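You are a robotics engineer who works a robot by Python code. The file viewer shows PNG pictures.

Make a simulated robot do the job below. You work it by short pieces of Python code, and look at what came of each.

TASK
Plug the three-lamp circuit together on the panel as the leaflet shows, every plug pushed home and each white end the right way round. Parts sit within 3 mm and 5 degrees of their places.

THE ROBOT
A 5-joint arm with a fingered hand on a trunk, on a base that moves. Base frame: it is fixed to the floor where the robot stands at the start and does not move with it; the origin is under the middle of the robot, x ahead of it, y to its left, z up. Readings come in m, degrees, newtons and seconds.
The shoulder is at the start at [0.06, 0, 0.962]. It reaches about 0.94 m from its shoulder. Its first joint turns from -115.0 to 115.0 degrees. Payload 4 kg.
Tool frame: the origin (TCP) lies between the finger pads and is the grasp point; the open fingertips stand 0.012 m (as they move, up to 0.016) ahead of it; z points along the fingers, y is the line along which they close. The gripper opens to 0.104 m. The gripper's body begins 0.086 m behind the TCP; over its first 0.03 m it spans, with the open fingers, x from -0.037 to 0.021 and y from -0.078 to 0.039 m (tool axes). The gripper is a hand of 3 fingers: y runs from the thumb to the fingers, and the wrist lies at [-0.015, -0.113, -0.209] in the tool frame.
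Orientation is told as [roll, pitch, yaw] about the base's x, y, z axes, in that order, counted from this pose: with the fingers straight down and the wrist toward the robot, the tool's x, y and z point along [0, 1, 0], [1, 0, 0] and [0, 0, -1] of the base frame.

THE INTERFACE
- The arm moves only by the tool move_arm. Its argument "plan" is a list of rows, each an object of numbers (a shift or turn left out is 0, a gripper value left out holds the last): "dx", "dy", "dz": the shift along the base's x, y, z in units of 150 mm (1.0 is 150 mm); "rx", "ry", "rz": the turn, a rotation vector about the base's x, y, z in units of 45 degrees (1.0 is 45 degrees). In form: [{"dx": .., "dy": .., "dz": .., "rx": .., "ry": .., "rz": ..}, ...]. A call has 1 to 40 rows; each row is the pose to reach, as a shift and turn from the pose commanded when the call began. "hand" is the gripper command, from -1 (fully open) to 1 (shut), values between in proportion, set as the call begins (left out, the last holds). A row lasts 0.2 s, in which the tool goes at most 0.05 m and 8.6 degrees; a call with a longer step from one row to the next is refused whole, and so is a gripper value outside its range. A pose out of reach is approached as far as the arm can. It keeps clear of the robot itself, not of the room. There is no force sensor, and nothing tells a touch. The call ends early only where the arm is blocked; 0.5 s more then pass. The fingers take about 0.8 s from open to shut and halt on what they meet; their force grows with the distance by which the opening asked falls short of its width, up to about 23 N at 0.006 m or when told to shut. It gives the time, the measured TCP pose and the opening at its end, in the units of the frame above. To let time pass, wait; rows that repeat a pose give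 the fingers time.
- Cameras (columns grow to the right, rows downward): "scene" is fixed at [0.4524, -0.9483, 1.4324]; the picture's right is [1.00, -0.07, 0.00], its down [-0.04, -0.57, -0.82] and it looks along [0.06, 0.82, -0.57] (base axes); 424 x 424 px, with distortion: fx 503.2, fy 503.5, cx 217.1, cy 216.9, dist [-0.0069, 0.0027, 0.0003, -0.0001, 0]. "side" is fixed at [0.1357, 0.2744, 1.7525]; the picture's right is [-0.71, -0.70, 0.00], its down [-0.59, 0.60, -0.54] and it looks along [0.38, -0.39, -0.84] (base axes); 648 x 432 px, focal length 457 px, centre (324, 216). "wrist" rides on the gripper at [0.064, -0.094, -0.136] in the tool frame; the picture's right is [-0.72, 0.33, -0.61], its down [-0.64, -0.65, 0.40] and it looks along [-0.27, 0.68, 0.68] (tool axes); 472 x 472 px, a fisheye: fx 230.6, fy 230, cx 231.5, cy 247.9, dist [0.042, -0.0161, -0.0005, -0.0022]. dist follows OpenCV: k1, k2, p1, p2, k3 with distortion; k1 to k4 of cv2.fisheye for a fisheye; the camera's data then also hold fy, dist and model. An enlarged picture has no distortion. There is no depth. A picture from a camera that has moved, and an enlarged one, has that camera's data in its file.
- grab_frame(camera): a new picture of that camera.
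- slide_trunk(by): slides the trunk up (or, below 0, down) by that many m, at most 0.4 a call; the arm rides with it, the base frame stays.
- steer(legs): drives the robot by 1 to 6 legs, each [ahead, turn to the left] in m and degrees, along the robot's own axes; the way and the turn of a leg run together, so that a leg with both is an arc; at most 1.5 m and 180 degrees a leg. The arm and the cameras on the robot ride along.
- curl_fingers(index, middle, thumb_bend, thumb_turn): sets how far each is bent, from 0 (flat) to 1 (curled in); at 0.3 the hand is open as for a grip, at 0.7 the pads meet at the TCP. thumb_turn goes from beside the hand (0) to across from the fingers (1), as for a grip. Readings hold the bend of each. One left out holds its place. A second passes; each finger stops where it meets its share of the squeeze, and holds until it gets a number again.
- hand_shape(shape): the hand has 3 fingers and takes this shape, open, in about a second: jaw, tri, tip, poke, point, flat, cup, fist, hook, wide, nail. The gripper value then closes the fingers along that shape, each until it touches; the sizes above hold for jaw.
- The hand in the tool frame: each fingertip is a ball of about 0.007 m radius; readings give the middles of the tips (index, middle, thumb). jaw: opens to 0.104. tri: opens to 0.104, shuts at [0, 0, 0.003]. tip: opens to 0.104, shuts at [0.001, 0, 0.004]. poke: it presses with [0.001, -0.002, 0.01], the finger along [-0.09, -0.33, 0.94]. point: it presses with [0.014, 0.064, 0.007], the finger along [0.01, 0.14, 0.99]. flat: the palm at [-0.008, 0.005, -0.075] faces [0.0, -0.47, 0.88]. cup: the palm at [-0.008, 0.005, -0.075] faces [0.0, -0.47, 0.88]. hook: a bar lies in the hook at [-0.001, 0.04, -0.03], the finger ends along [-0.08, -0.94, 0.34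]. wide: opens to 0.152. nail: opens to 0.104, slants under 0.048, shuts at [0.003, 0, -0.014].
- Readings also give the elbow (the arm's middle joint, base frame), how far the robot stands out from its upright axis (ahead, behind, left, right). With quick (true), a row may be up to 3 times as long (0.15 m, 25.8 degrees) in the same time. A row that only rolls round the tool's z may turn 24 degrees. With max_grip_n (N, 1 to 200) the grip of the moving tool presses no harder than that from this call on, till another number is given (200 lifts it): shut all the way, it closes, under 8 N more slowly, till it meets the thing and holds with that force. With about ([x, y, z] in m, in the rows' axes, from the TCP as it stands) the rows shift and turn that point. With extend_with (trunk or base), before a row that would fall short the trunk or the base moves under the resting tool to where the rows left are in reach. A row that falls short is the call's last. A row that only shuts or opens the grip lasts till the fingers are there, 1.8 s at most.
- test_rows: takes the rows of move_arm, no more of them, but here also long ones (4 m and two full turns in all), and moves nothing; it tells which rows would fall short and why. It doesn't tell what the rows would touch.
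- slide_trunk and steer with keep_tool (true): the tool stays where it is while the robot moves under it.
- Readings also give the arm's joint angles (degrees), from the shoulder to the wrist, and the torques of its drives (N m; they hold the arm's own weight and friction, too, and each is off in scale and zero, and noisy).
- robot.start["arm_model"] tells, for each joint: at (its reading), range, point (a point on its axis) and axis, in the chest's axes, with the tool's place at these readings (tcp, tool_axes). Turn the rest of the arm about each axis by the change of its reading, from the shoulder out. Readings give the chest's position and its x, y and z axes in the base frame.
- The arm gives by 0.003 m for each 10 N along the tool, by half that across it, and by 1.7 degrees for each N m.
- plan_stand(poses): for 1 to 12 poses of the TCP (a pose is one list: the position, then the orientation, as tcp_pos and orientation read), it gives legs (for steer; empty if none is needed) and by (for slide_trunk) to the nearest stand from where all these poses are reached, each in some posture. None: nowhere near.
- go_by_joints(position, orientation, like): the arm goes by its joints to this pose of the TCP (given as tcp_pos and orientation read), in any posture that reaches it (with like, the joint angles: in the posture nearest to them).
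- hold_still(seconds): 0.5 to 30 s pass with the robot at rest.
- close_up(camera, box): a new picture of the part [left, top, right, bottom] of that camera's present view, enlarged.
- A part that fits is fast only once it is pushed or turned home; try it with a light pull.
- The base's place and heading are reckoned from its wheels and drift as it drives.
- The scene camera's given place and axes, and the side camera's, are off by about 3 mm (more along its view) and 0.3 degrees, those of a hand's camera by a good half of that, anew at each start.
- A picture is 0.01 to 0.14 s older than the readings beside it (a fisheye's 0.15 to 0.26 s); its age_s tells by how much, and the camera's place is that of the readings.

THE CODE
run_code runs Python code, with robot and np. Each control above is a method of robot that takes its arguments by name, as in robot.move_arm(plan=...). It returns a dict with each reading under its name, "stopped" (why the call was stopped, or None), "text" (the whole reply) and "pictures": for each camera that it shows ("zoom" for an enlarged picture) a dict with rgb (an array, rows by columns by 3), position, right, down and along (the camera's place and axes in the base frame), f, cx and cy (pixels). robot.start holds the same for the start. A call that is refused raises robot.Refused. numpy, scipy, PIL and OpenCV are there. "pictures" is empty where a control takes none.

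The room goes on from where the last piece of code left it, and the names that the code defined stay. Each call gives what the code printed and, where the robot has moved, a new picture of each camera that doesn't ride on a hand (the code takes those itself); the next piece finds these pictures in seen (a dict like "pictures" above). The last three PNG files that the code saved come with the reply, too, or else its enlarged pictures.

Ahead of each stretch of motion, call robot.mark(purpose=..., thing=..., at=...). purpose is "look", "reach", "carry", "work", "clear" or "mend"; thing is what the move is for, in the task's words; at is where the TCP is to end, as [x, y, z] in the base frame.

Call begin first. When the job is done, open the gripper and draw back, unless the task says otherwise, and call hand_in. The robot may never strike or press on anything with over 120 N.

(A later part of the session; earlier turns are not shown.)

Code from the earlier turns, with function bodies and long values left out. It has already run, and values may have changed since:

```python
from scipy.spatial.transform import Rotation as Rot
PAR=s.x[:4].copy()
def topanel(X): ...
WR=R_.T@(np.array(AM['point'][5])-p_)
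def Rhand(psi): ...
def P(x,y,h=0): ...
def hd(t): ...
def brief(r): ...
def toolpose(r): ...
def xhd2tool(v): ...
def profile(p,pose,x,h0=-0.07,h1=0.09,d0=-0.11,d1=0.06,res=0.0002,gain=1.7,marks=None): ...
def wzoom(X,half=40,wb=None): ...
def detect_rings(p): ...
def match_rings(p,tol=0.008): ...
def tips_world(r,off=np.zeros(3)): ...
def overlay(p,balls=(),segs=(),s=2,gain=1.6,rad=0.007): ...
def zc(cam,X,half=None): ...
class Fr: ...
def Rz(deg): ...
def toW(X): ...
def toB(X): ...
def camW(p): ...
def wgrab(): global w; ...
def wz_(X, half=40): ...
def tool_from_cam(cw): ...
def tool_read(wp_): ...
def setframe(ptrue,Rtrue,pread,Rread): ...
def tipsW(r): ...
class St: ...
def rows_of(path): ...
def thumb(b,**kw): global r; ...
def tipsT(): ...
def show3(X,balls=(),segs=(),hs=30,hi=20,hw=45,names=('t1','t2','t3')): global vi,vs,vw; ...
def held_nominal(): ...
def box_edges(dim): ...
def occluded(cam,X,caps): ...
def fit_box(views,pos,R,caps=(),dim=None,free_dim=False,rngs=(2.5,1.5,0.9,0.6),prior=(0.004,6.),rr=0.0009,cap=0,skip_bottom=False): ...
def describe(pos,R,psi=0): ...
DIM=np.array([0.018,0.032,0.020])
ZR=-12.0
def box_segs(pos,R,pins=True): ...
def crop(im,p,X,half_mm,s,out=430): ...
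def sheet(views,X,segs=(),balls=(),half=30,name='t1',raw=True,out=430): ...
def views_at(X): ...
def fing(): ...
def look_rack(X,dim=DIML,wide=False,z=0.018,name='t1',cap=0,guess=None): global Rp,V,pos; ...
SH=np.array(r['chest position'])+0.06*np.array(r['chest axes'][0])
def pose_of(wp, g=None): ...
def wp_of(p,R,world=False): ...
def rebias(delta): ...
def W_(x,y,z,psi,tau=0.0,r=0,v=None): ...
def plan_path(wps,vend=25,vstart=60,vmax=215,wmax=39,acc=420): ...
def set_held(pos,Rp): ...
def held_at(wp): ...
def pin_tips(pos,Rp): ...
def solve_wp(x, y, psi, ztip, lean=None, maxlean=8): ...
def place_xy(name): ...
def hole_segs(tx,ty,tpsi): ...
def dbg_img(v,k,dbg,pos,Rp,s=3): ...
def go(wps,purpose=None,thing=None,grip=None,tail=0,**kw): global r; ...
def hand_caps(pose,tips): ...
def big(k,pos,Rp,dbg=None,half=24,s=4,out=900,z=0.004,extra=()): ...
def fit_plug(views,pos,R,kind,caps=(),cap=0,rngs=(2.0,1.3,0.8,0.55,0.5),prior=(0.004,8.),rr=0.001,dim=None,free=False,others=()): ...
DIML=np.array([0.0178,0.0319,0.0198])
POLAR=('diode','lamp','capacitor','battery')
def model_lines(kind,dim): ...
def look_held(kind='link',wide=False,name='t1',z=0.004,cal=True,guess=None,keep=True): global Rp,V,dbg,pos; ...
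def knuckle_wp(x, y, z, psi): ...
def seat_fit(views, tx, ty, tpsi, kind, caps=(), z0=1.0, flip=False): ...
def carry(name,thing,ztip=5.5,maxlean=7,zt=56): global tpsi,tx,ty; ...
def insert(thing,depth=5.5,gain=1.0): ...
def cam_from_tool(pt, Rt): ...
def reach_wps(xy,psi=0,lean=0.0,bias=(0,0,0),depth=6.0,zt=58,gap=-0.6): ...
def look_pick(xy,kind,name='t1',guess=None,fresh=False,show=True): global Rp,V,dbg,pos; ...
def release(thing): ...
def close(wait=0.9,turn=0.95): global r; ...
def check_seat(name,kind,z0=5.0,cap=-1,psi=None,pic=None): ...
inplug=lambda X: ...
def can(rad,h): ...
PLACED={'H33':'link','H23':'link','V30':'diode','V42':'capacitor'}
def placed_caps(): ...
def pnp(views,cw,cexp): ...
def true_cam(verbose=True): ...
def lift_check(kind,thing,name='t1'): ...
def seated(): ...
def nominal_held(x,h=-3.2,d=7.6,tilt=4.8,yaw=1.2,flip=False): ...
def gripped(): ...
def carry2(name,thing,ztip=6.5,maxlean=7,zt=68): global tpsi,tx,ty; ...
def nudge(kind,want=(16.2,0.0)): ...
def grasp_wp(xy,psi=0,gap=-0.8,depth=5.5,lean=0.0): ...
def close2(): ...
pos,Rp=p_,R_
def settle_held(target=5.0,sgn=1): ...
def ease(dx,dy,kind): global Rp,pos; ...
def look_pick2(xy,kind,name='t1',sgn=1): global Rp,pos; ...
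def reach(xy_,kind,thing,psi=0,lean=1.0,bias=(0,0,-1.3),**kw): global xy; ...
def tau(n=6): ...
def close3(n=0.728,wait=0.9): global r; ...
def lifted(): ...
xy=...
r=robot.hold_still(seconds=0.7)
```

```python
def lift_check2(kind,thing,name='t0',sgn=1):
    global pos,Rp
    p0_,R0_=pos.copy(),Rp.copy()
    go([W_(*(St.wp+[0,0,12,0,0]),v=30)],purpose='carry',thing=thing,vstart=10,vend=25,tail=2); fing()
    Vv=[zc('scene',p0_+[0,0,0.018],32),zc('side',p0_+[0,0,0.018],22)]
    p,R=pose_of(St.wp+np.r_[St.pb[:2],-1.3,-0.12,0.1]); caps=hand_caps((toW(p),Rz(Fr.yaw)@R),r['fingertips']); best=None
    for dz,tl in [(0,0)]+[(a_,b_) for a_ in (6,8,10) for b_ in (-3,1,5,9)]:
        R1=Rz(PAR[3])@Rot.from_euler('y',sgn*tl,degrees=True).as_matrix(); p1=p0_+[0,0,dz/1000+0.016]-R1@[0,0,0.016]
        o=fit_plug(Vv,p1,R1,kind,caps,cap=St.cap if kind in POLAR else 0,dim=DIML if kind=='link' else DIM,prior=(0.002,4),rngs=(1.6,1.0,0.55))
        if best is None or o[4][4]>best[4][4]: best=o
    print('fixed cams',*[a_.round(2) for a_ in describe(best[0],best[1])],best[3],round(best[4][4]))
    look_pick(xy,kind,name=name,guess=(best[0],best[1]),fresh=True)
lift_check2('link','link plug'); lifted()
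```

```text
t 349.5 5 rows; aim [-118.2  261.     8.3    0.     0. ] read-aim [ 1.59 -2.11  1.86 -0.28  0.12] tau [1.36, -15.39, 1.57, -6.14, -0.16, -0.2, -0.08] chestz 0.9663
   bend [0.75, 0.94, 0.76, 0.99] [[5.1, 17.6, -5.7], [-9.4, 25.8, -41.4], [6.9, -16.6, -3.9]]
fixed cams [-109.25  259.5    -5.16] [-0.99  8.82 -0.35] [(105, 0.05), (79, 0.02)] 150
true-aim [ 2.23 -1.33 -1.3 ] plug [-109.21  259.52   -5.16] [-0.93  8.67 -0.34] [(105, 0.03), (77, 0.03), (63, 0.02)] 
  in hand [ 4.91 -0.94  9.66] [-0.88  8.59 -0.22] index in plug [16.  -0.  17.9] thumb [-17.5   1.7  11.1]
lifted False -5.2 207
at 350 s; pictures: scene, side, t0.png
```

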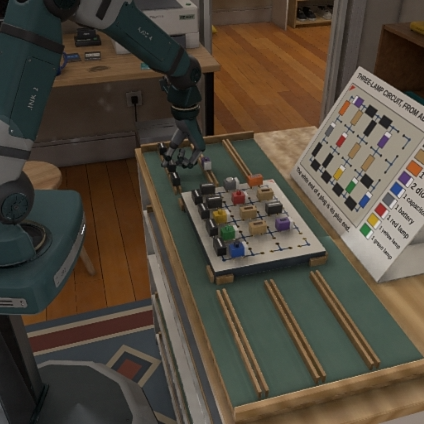

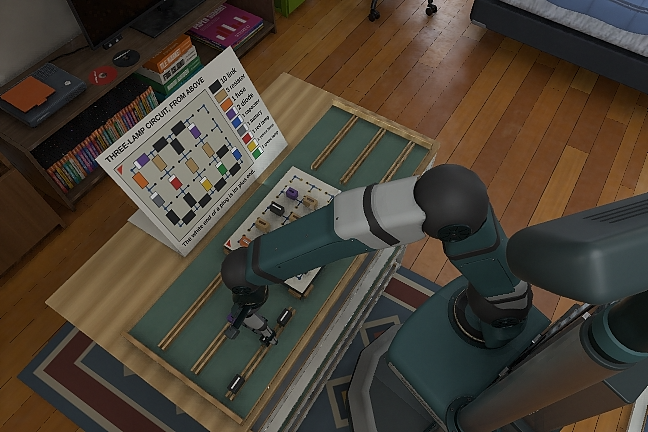

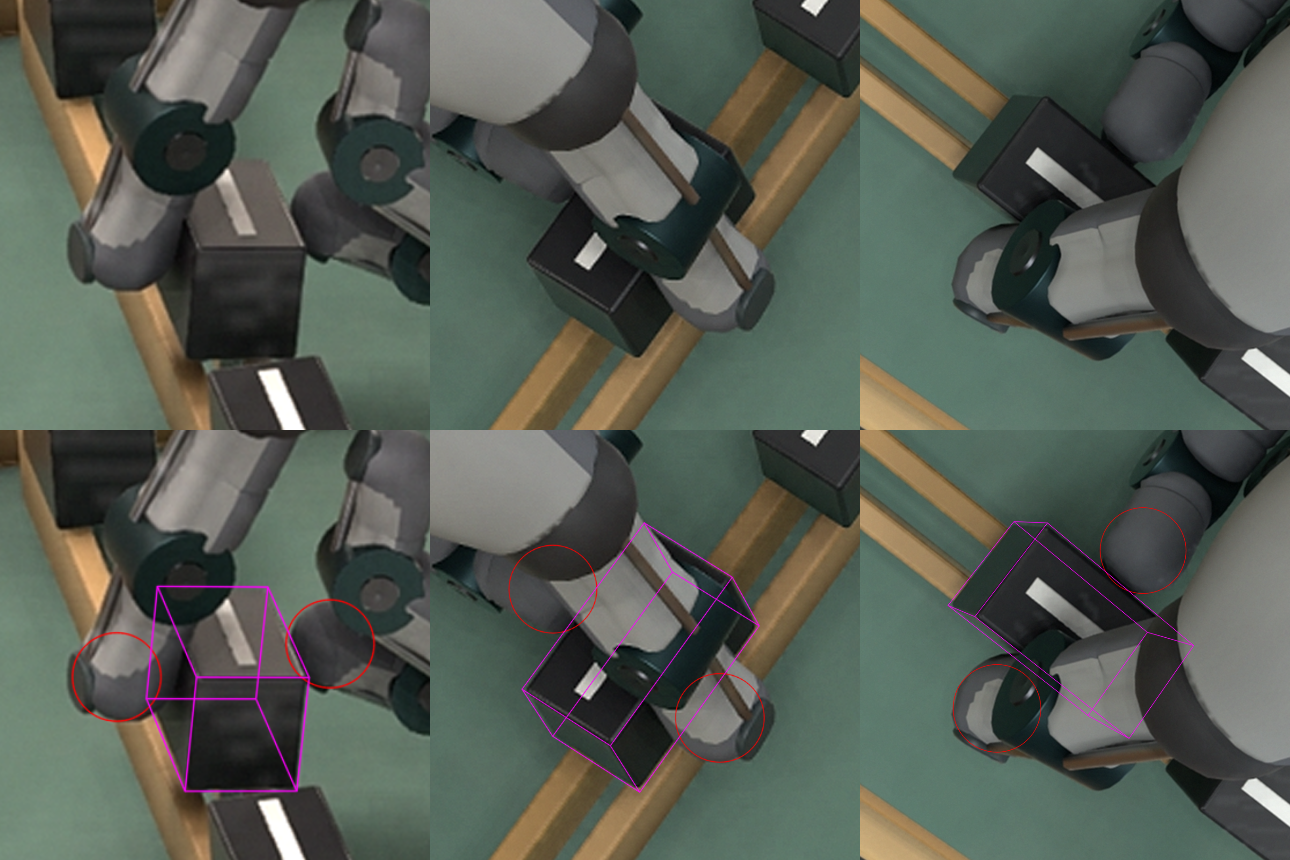

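```python
set_held(pos,Rp); BIAS=np.array([1.5,-1.6,-0.8,-0.3,0.1]); print(solve_wp(*place_xy('H20'),7,maxlean=11))
carry('H20','link plug',zt=72,ztip=7.5,maxlean=11); look_held('link',wide=True)
```

```text
[ 77.0561 -28.0026  31.0239   0.3249  -8.4797]
t 353.0 17 rows; aim [ 75.6 -26.4  32.3   0.6  -8.6] read-aim [ 1.69 -1.28 -0.95 -0.18 -0.26] tau [1.41, -20.01, 1.43, -6.49, -0.23, -0.46, -0.07] chestz 0.9663
   bend [0.75, 0.94, 0.76, 0.99] [[5.1, 17.6, -5.7], [-9.4, 25.8, -41.4], [6.9, -16.6, -3.9]]
rings 19 of 24 e 0.17 true-aim [ 1.51 -1.8  -2.01 -0.42 -0.13]
plug [ 85.36 -28.51  18.65] [-2.7   1.26 -0.41] [(89, 0.1), (59, 0.03), (66, 0.08)] score 174 
  in hand [ 4.79 -1.26 10.29] [-2.14  9.96 -0.4 ] tips-holes [[-0.36, -0.63, 5.22], [-0.49, -0.61, 6.12]]
at 353 s; pictures: scene, side, t1.png
```

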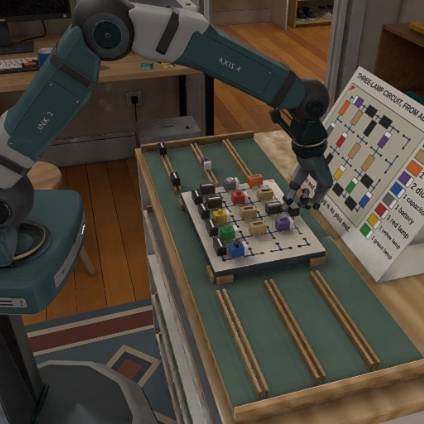

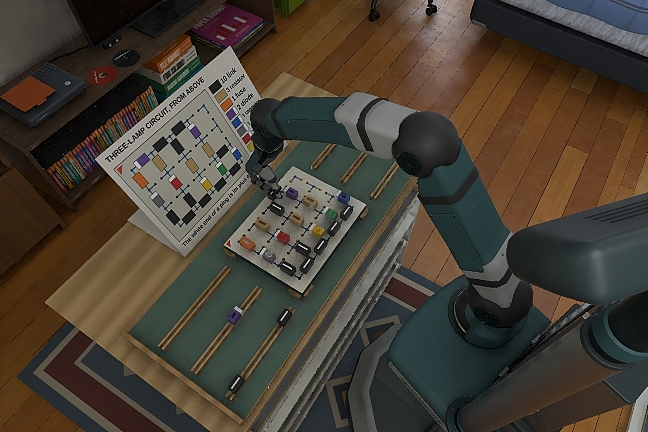

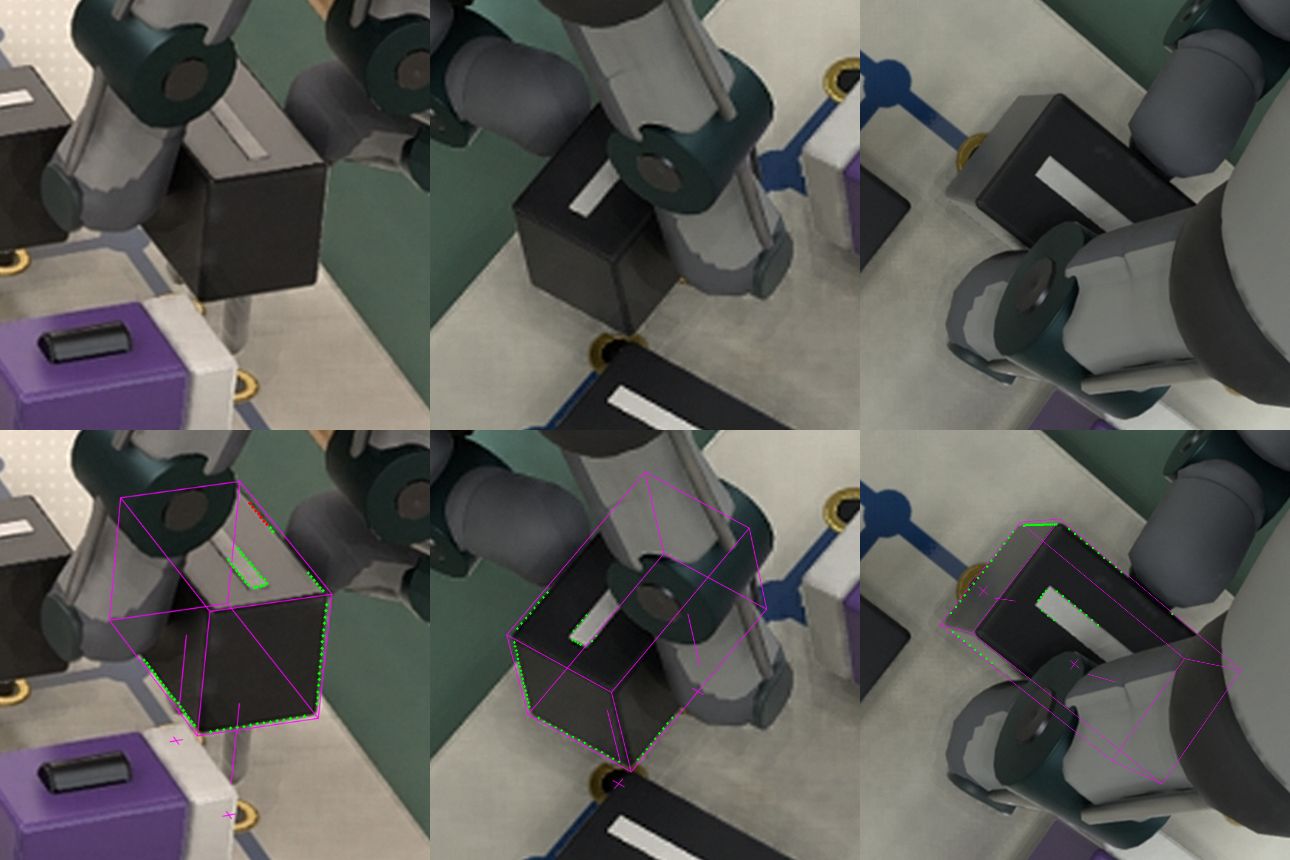

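```python
insert2('link plug',depth=9.0); look_held('link',wide=True,name='t2'); seated()
# plan for the diode, taken from the other side
gw=grasp_wp((-20,259),172,gap=-1.0,depth=5.6); print(gw)
for ps_ in (150,172,180,-172,-180):
    p,R=pose_of(np.array([-14,259,-4,ps_,0.])); wr_=p+R@WR; az=np.degrees(np.arctan2(wr_[1]-SH[1],wr_[0]-SH[0])); print(ps_,'azimuth',az.round(1))
print(r['joint angles'],St.wp,[ (j['range']) for j in robot.start['arm_model']['joints']] if 'joints' in robot.start['arm_model'] else robot.start['arm_model'])
```

```text
t 354.8 8 rows; aim [ 75.6 -26.5  16.9   1.   -8.6] read-aim [ 1.38 -1.6   2.72 -0.12 -0.35] tau [0.91, -17.17, 1.67, -5.37, -0.16, -0.39, -0.03] chestz 0.9664
   bend [0.75, 0.94, 0.76, 1.0] [[4.7, 17.5, -6.4], [-9.4, 25.8, -41.4], [6.9, -16.6, -3.9]]
rings 17 of 23 e 0.19 true-aim [ 0.81 -1.85  0.74 -0.33 -0.34]
plug [ 85.34 -28.37   6.41] [-2.22 -0.37  0.29] [(88, 0.17), (53, 0.08), (65, 0.07)] score 139 
  in hand [ 5.04 -0.66  9.92] [-1.55  8.53 -0.21] tips-holes [[-0.12, -0.38, -6.95], [-0.03, -0.36, -6.21]]
pins in: True
[-14.5535 258.2345  -4.9    172.       0.    ]
150 azimuth 48.6
172 azimuth 48.3
180 azimuth 47.9
-172 azimuth 47.5
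-180 azimuth 47.9
[-14.1, 33.5, 0.0, 87.7, 0.0, 50.0, -4.7] [ 75.6443 -26.5176  16.8516   1.0094  -8.5797] {'at': [67.84, 20.8, 0.0, 81.7, 0.0, 40.51, 0.74], 'range': [[-112.0, 112.0], [-18.0, 155.0], [0.0, 0.0], [2.0, 147.0], [0.0, 0.0], [-115.0, 115.0], [-172.0, 172.0]], 'point': [[0.06, 0.0001, -0.1039], [0.06, 0.0001, -0.0039], [0.0736, -0.0334, 0.0912], [0.1186, -0.1439, 0.3], [0.1635, -0.254, 0.312], [0.2523, -0.472, 0.2598], [0.2682, -0.5111, 0.2039]], 'axis': [[0.0, -0.0001, -1.0], [0.9261, 0.3772, 0.0], [0.0, 0.0, 0.0], [0.9261, 0.3772, 0.0], [0.0, 0.0, 0.0], [0.9261, 0.3772, 0.0], [0.227, -0.5574, -0.7986]], 'slides': [False, False, False, False, False, False, False], 'tcp': [0.3095, -0.5714, 0.0507], 'tool_axes': [[0.93, 0.3676, 0.0078], [0.3676, -0.93, -0.0001], [0.0072, 0.0029, -1.0]]}
at 355 s; pictures: scene, side, t2.png
```

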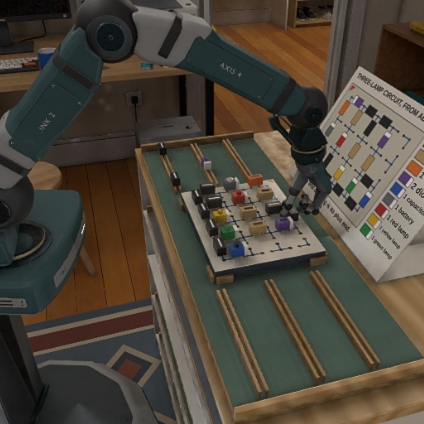

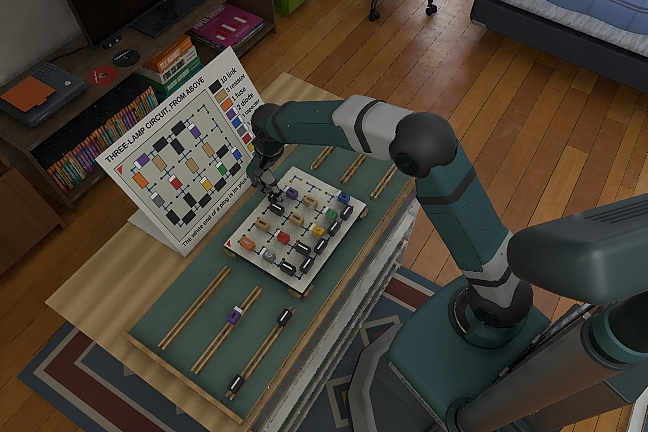

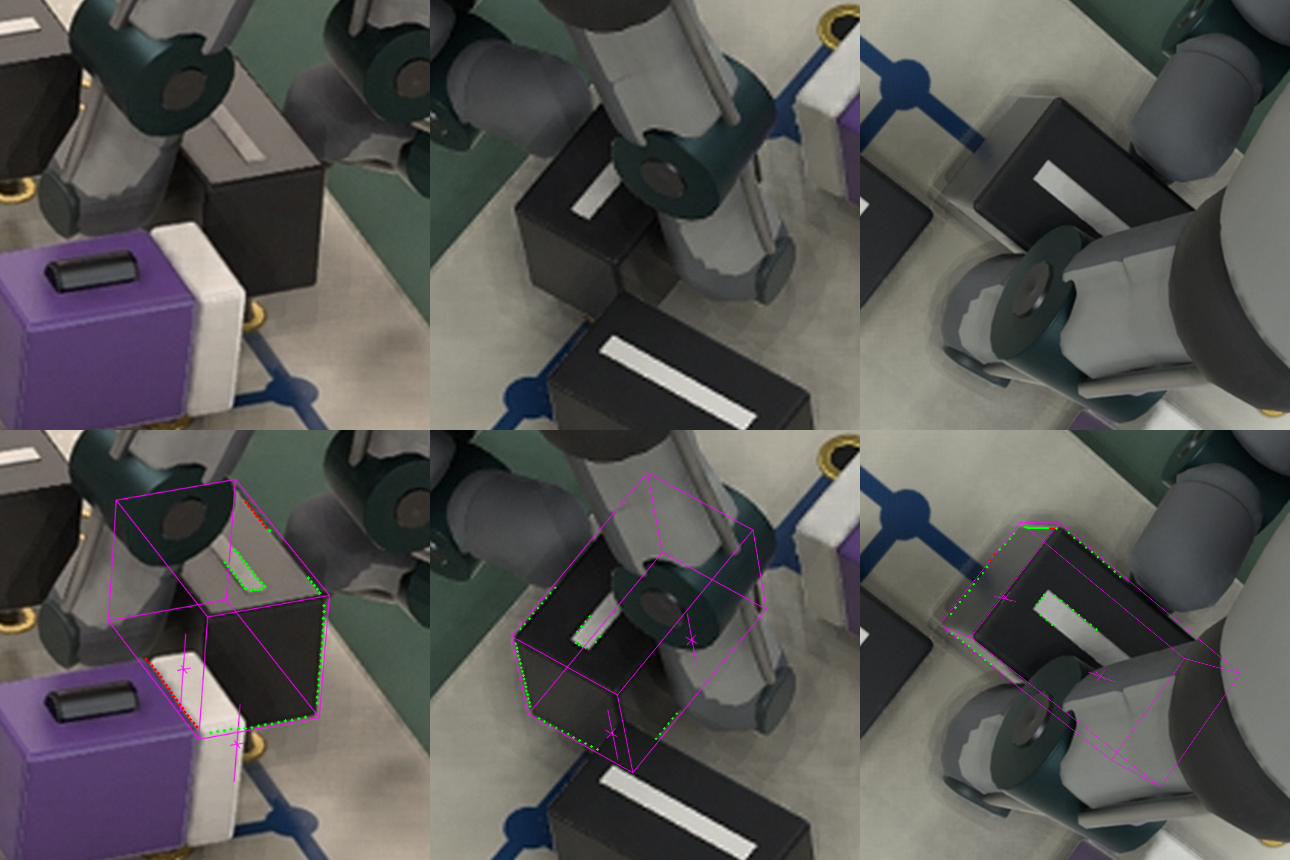

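```python
PLACED['H20']='link'; release('link plug'); fing()
xy=(-20,259); wps=reach_wps(xy,180,0.0,(1.8,-0.6,-1.3),depth=5.6,gap=-1.0)
path=plan_path(wps,vstart=30,vend=10); rows=rows_of(path); print(len(rows),path[-1],rows[-3:],rows[len(rows)//2])
print(robot.test_rows(plan=rows)['text'])
```

```text
t 356.1 thumb 0.3 index [ 4.7 17.5 -6.4] thumb [  7.1 -49.9 -37.3] w 0.0595 read-aim [ 0.04 -2.14  0.73 -0.02 -0.25]
   bend [0.75, 0.94, 0.35, 0.97] [[4.7, 17.5, -6.4], [-9.4, 25.8, -41.4], [7.1, -49.9, -37.3]]
31 [-16.3 259.6  -3.6 180.    0. ] [{'dx': -1.143111, 'dy': 1.772563, 'dz': -0.088537, 'rx': -0.294658, 'ry': -0.041356, 'rz': 3.966488}, {'dx': -1.135306, 'dy': 1.774242, 'dz': -0.141802, 'rx': -0.294658, 'ry': -0.041356, 'rz': 3.966488}, {'dx': -1.117041, 'dy': 1.778171, 'dz': -0.144567, 'rx': -0.294658, 'ry': -0.041356, 'rz': 3.966488}] {'dx': -0.603299, 'dy': 1.045791, 'dz': 0.268932, 'rx': -0.211754, 'ry': 0.02205, 'rz': 2.19899}
every row is in reach
fingertips at the last pose, as now bent (base frame): [[0.503, 0.167, 0.823], [0.492, 0.179, 0.858], [0.569, 0.179, 0.853]]
at 356 s; pictures: scene, side
```

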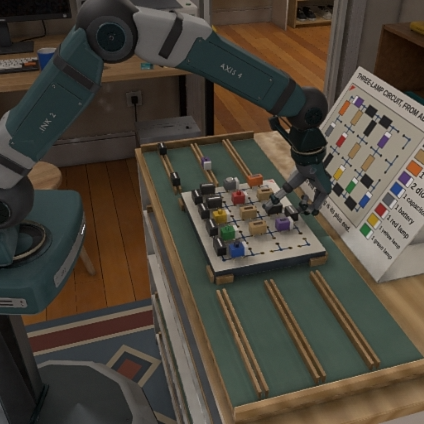

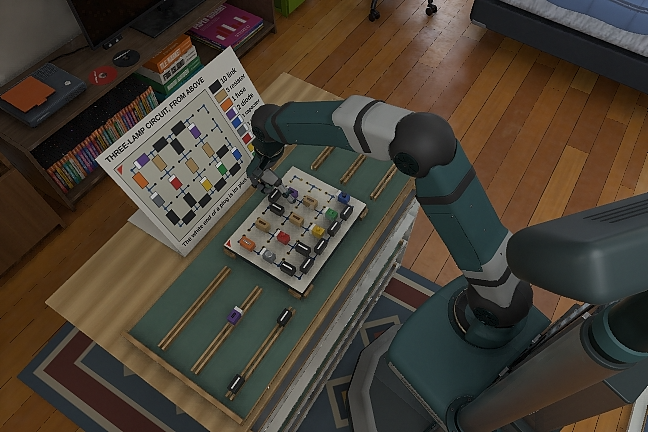

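```python
def grasp_wp(xy,psi=0,gap=-0.8,depth=5.5,lean=0.0):
    t=hd(r['fingertips'])[0]*1000; a_=np.radians(psi); hv=np.array([np.cos(a_),np.sin(a_)])
    want=np.r_[np.array(xy)+hv*(9+7.5+gap),ZR+20-depth]; tip=xhd2tool(np.array([5.0,t[1],t[2]])/1000)[0]
    wp=np.array([xy[0],xy[1],ZR,psi,lean],float)
    for _ in range(4):
        p,R=pose_of(wp); wp[:3]+=want-topanel(toW(p+R@tip))[0]*1000
    return wp
print(grasp_wp((-20,259),180,gap=-0.2,depth=5.8))
reach((-20,259),'diode','diode plug',psi=180,lean=0.0,bias=(1.9,-0.6,-1.3),depth=5.8,gap=-0.2,zt=62)
```

```text
[-11.1455 259.      -1.6804 180.       0.    ]
t 362.8 33 rows; aim [-13.  259.6  -0.4 180.    0. ] read-aim [ 0.75 -2.02  0.94 -0.08 -0.12] tau [1.63, -18.03, 1.5, -5.57, -0.21, -0.2, -0.08] chestz 0.9663
   bend [0.75, 0.94, 0.33, 0.95] [[4.7, 17.5, -6.4], [-9.4, 25.8, -41.4], [5.7, -49.5, -34.5]]
fixed cams [-19.38 258.4  -12.  ] [-0.74  0.16 -0.03] [(88, 0.03), (0, None)] 65
true-aim [ 2.55 -3.36 -1.3 ] plug [-19.43 258.36 -12.07] [-0.77  0.12  0.4 ] [(91, 0.06), (0, None), (75, 0.02)] 
  in hand [2.89 1.22 7.9 ] [   0.05    1.12 -179.48] index in plug [-16.3  -1.8  14.2] thumb [50.6 -3.8 42.4]
at 363 s; pictures: scene, side, t1.png
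```

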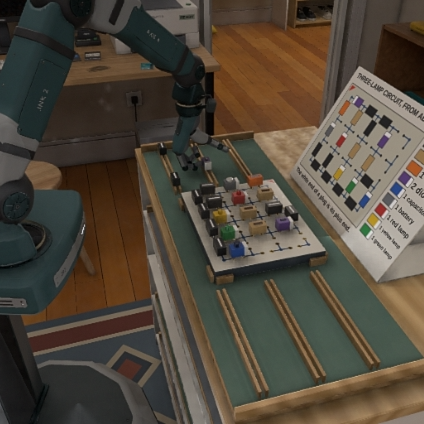

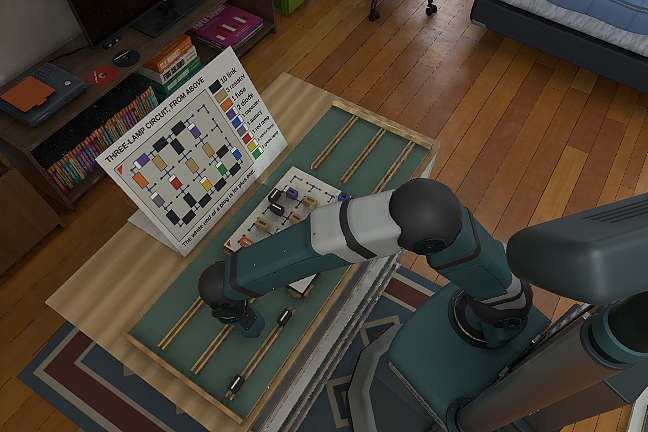

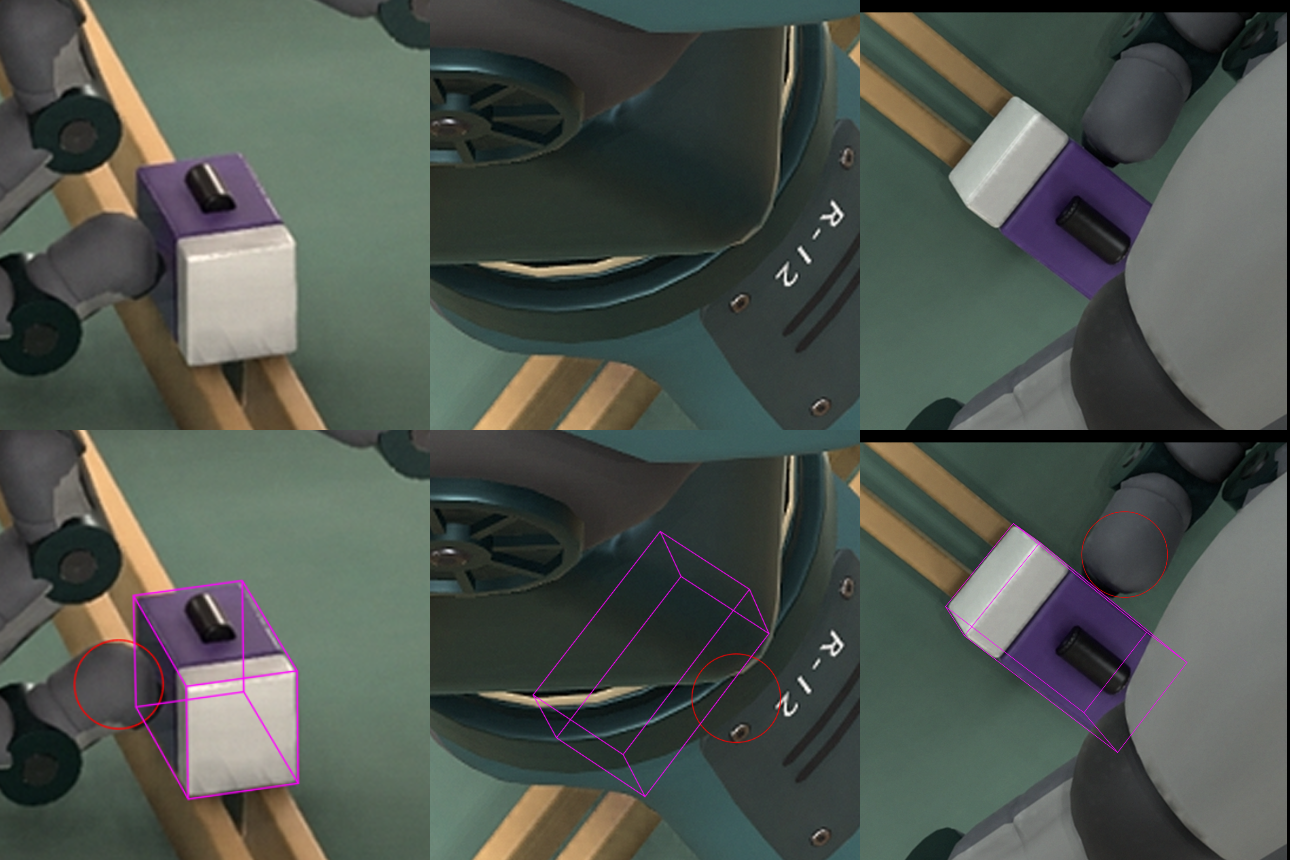

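```python
i0=hd(r['fingertips'])[0]*1000; t0_=np.array(r['joint torques'])
thumb(0.747,thumb_turn=0.965); fing(); print((np.array(r['joint torques'])-t0_).round(2))
look_pick2(xy,'diode',sgn=-1)
```

```text
t 364.1 thumb 0.747 index [ 4.7 17.5 -6.4] thumb [  3.  -17.5  -6.5] w 0.0208 read-aim [   0.75   -2.02    1.14 -360.08   -0.12]
   bend [0.75, 0.94, 0.35, 1.0] [[4.7, 17.5, -6.4], [-9.4, 25.8, -41.4], [3.0, -17.5, -6.5]]
[-0.18  0.27  0.04 -0.41  0.01  0.2   0.  ]
fixed cams [-19.24 259.   -12.36] [-0.69  0.11  0.05] [(66, 0.03), (0, None)] 55
true-aim [ 2.64 -2.7  -1.31] plug [-19.2  258.99 -12.42] [-0.6  -0.05  0.18] [(67, 0.06), (0, None), (66, 0.02)] 
  in hand [2.92 1.08 8.25] [  -0.2     0.84 -179.69] index in plug [-16.4  -1.8  14.6] thumb [18.6 -0.3 14.7]
at 364 s; pictures: scene, side, t1.png
```

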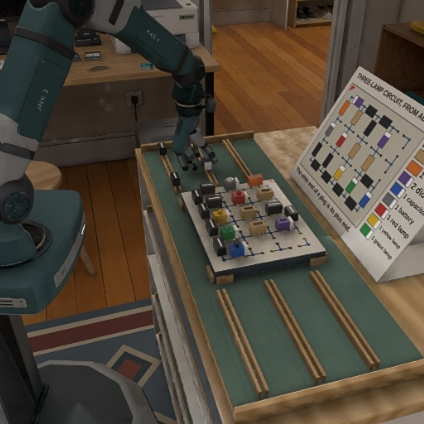

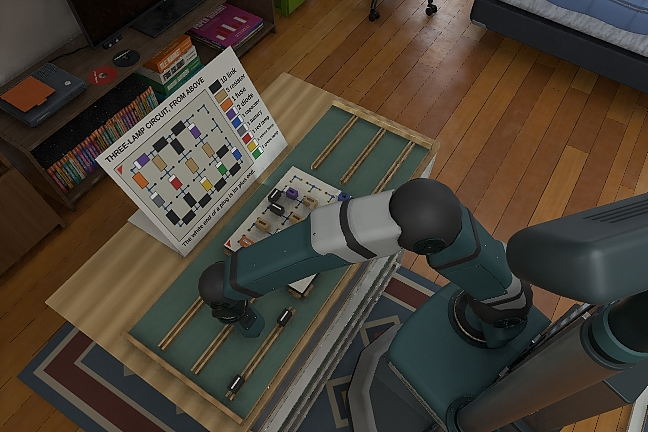

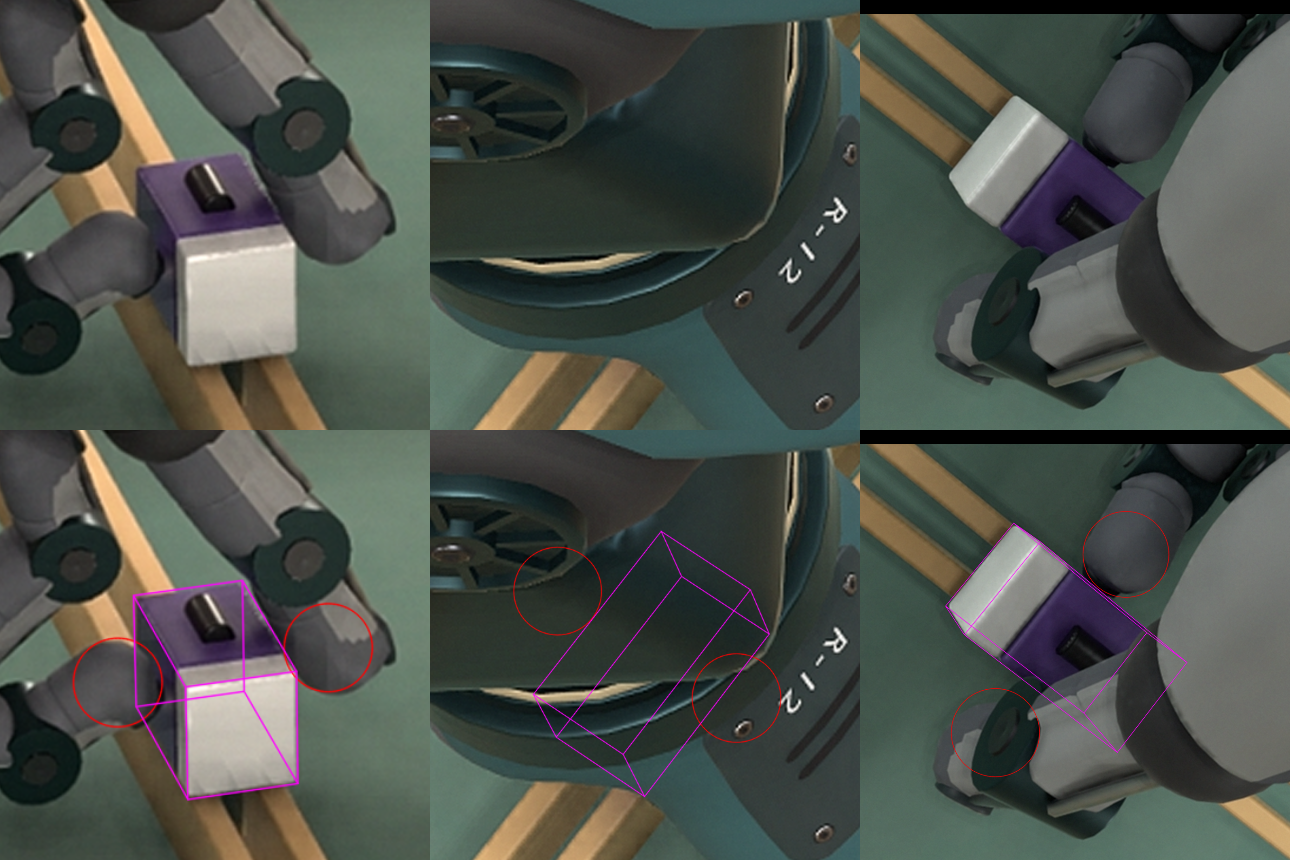

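```python
thumb(0.761,thumb_turn=0.965); fing(); print((np.array(r['joint torques'])-t0_).round(2))
look_pick2(xy,'diode',sgn=-1)
```

```text
t 365.1 thumb 0.761 index [ 5.  18.3 -6.6] thumb [  4.5 -19.7  -8.4] w 0.0224 read-aim [   0.75   -2.02    1.04 -360.08   -0.12]
   bend [0.75, 0.94, 0.4, 1.0] [[5.0, 18.3, -6.6], [-9.4, 25.8, -41.4], [4.5, -19.7, -8.4]]
[-0.13  0.52 -0.1  -0.55 -0.01  0.06  0.02]
fixed cams [-19.21 259.13 -12.48] [-0.58  0.13 -0.08] [(69, 0.05), (0, None)] 55
true-aim [ 2.69 -2.54 -1.31] plug [-19.16 259.1  -12.53] [-0.63 -0.03 -0.01] [(68, 0.05), (0, None), (69, 0.03)] 
  in hand [2.96 1.1  8.36] [  -0.18    0.89 -179.88] index in plug [-17.2  -2.2  15. ] thumb [20.9 -1.7 16.7]
at 365 s; pictures: scene, side, t1.png
```

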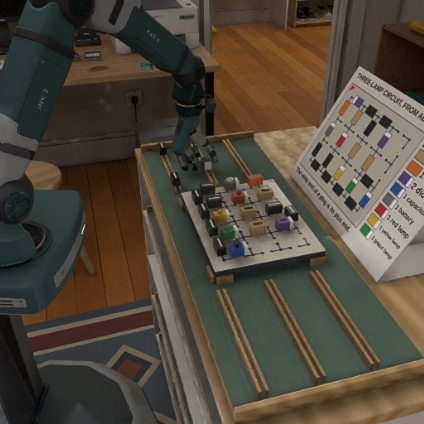

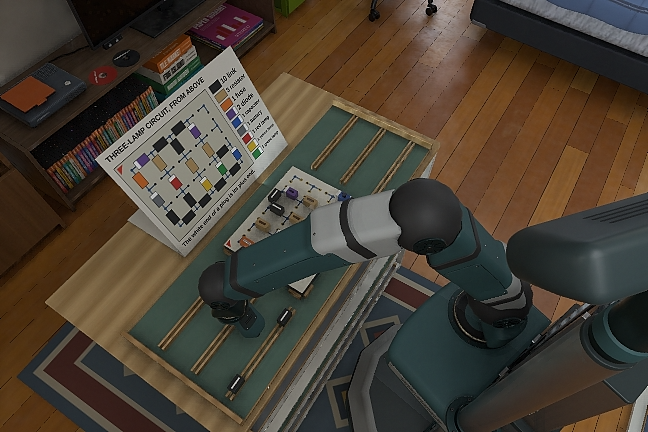

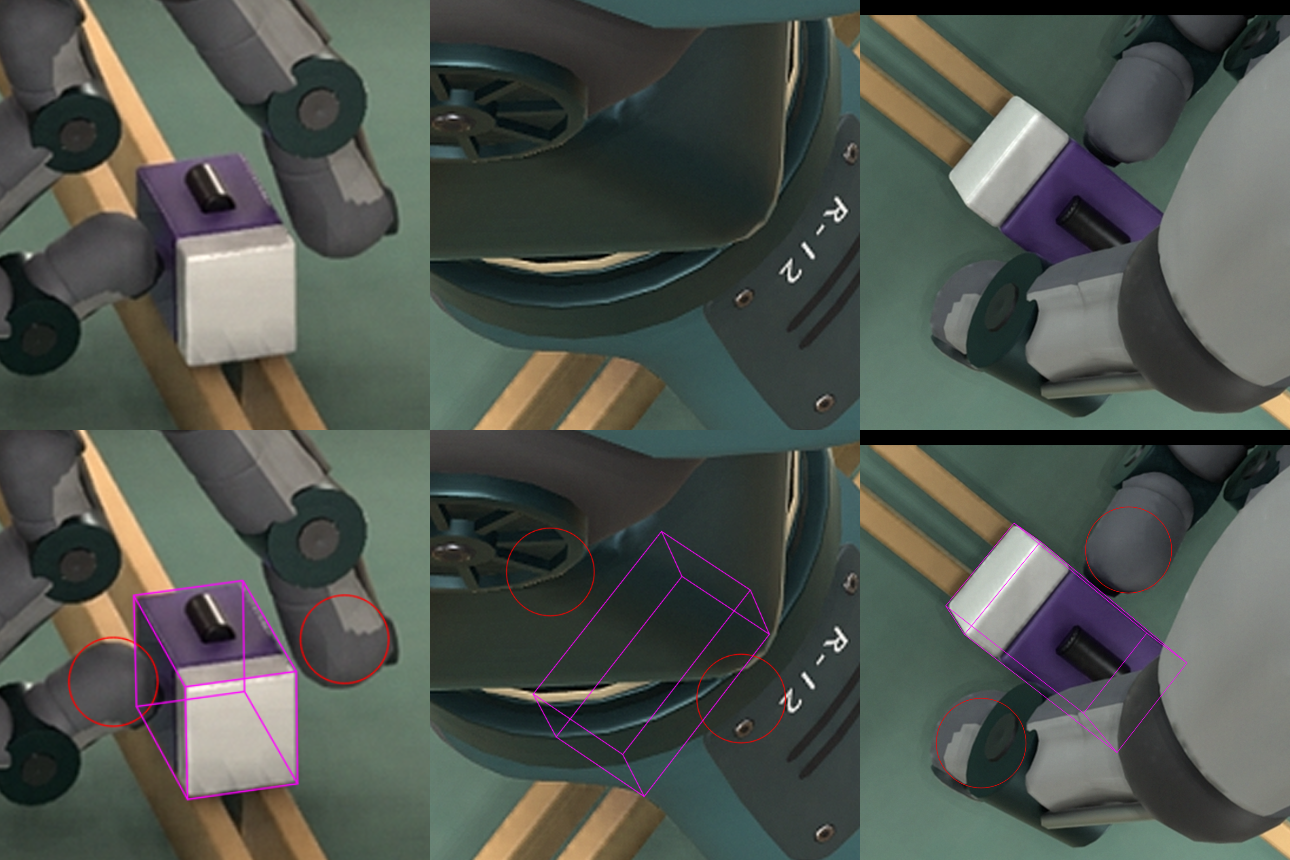

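```python
r=robot.hold_still(seconds=0.6); fing(); print((np.array(r['joint torques'])-t0_).round(2))
look_pick2(xy,'diode',sgn=-1)
```

```text
bend [0.75, 0.94, 0.4, 1.0] [[5.0, 18.3, -6.6], [-9.4, 25.8, -41.4], [4.5, -19.7, -8.4]]
[-0.16  0.56  0.24 -0.29  0.03  0.05 -0.03]
fixed cams [-19.21 259.11 -12.46] [-0.56  0.07 -0.05] [(68, 0.04), (0, None)] 56
true-aim [ 2.68 -2.55 -1.31] plug [-19.19 259.07 -12.51] [-0.57 -0.03  0.01] [(70, 0.06), (0, None), (69, 0.04)] 
  in hand [2.98 1.11 8.33] [  -0.17    0.81 -179.87] index in plug [-17.1  -2.1  15. ] thumb [20.9 -1.7 16.6]
at 366 s; pictures: scene, side, t1.png
```

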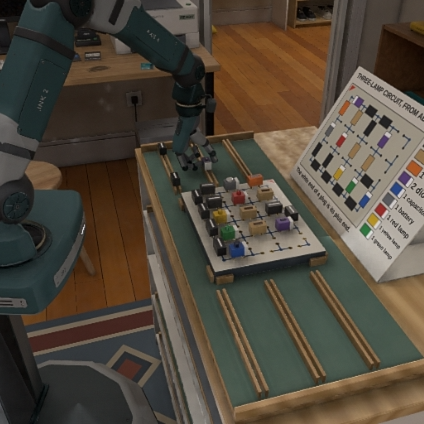

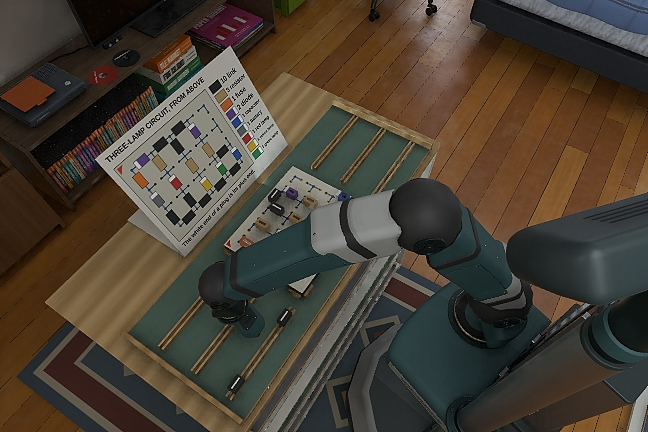

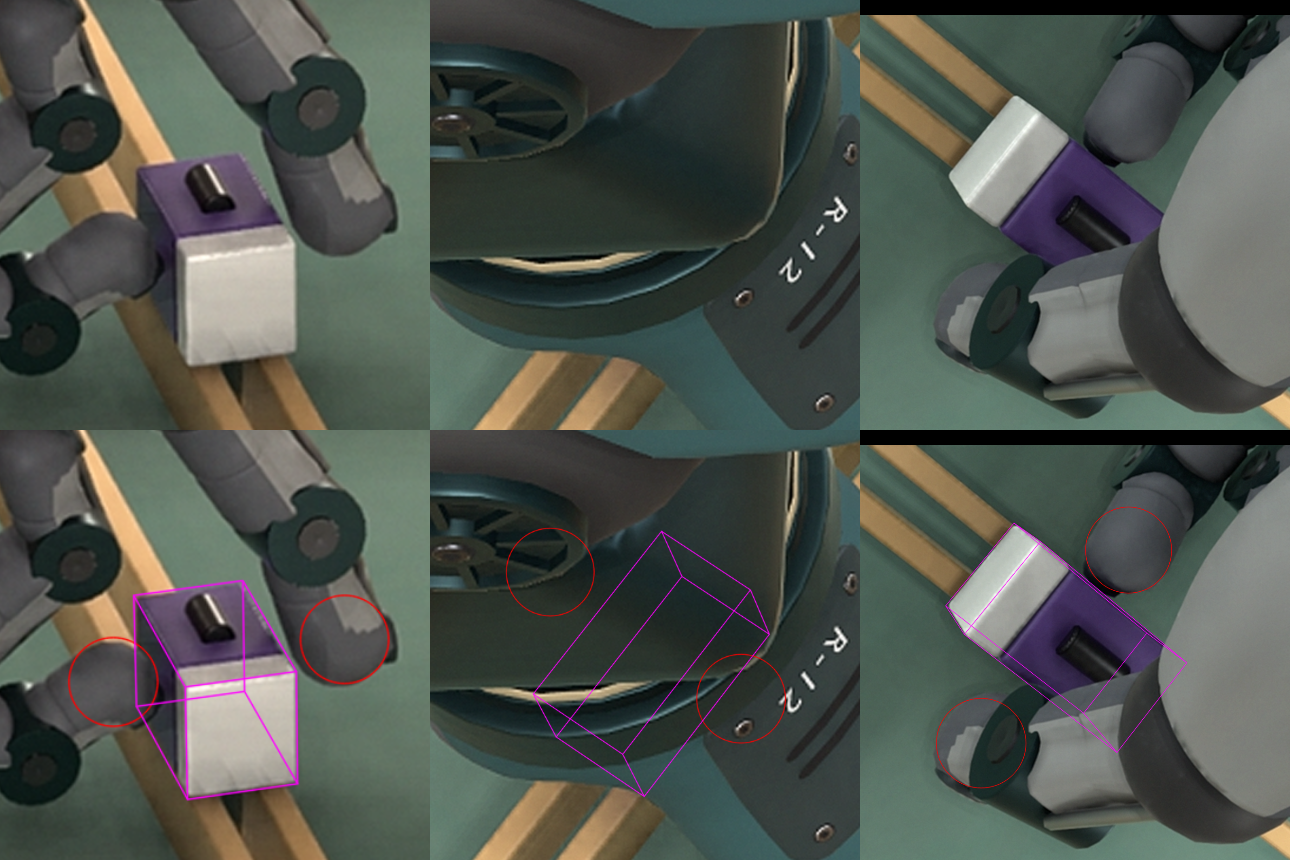

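```python
go([W_(*(St.wp+[0,0.8,-0.3,0,0]),v=15)],grip=200,vstart=10,vend=10); fing()
if hd(r['fingertips'])[2][1]*1000<-18.5:
    thumb(0.757,thumb_turn=0.965); fing()
print((np.array(r['joint torques'])-t0_).round(2))
look_pick2(xy,'diode',sgn=-1)
```

```text
t 366.0 1 rows; aim [-13.  260.4  -0.7 180.    0. ] read-aim [ 0.77 -2.72  1.34 -0.08 -0.12] tau [1.28, -17.23, 1.58, -6.1, -0.19, -0.16, -0.05] chestz 0.9663
   bend [0.75, 0.94, 0.4, 1.0] [[5.0, 18.3, -6.6], [-9.4, 25.8, -41.4], [4.5, -19.7, -8.4]]
t 367.2 thumb 0.757 index [ 5.  20.2 -3.7] thumb [  4.7 -11.5  -3.7] w 0.0165 read-aim [   0.72   -2.42    2.04 -360.16   -0.3 ]
   bend [0.74, 0.94, 0.37, 1.0] [[5.0, 20.2, -3.7], [-9.4, 25.8, -41.4], [4.7, -11.5, -3.7]]
[-1.97  5.44  0.13  3.45  0.04  0.75  0.03]
fixed cams [-19.78 259.71 -12.01] [-0.66 -5.1   0.44] [(64, 0.03), (0, None)] 49
true-aim [ 3.74 -2.09 -1.29] plug [-19.82 259.67 -12.04] [-0.88 -4.76  0.41] [(64, 0.03), (0, None), (64, 0.03)] 
  in hand [3.65 2.81 7.58] [  -7.58    1.28 -179.31] index in plug [-16.4  -1.4  12.7] thumb [15.2 -1.3 10.1]
at 367 s; pictures: scene, side, t1.png
```

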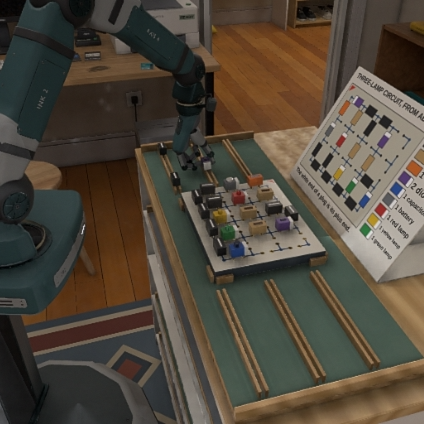

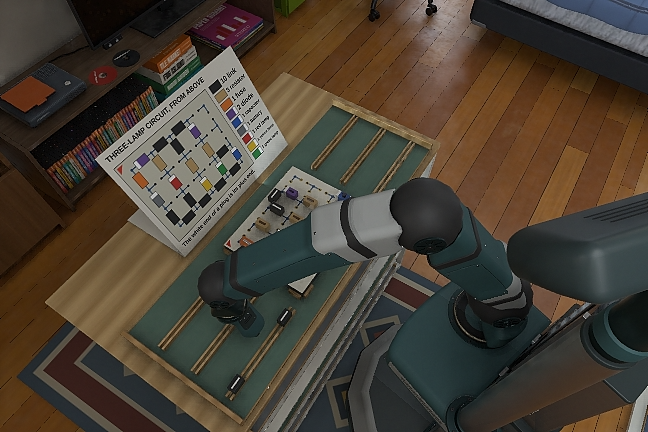

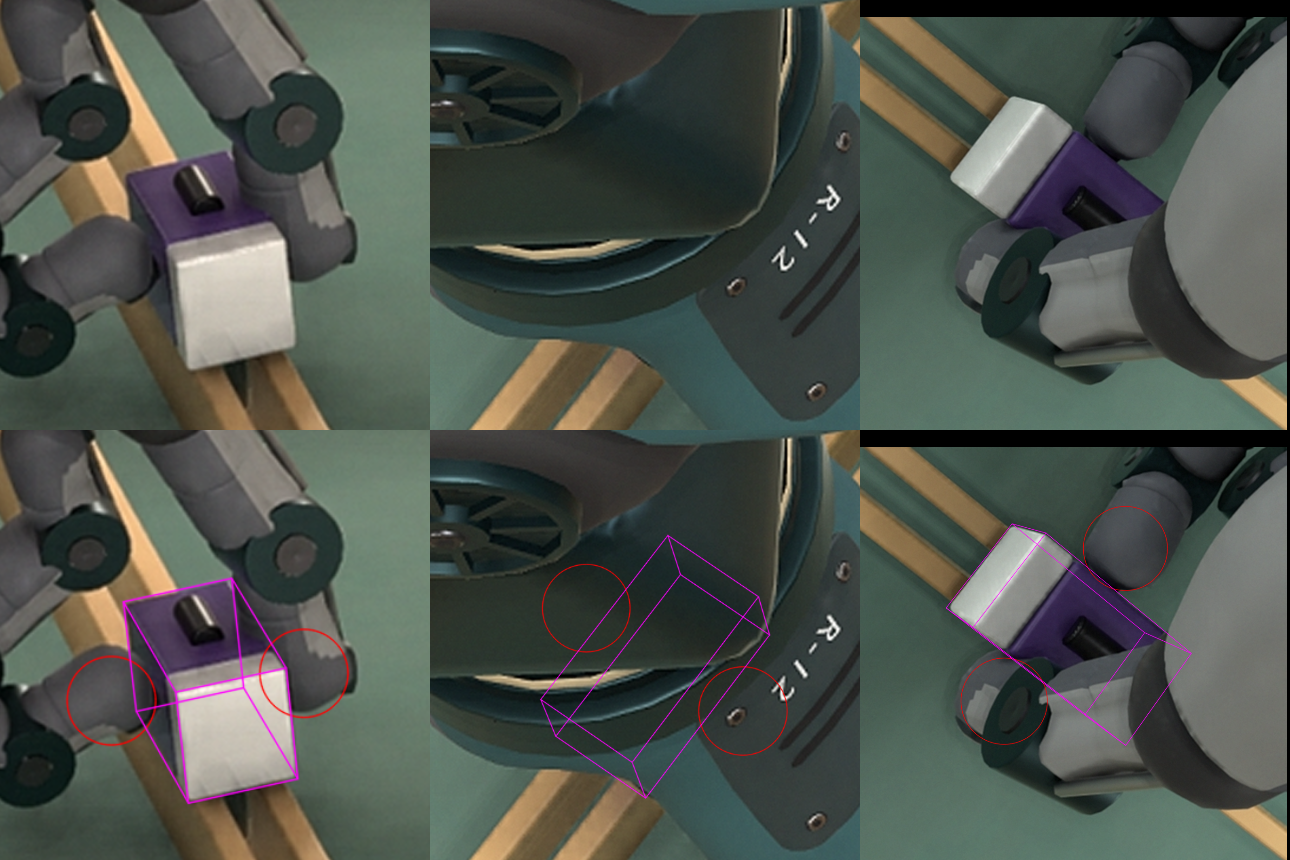

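```python
lift_check2('diode','diode plug',sgn=-1); lifted()
```

```text
t 368.3 5 rows; aim [-13.  260.4  11.3 180.    0. ] read-aim [ 1.35 -2.86  1.43 -0.24  0.  ] tau [1.23, -17.6, 1.55, -6.17, -0.19, -0.42, -0.07] chestz 0.9663
   bend [0.72, 0.94, 0.76, 1.0] [[4.4, 22.7, 0.2], [-9.4, 25.8, -41.4], [4.0, -7.9, -1.8]]
fixed cams [-21.21 261.54  -6.64] [  0.67 -12.16   0.8 ] [(63, 0.04), (0, None)] 52
true-aim [ 3.37 -1.47 -1.3 ] plug [-20.89 261.42  -6.83] [ -0.02 -12.77   0.07] [(64, 0.06), (0, None), (47, 0.04)] 
  in hand [ 2.51  3.49 14.36] [ -20.12   -0.09 -178.68] index in plug [-15.6  -1.8  18.1] thumb [14.7 -1.5 13.2]
lifted False -6.8 95
at 368 s; pictures: scene, side, t0.png
```

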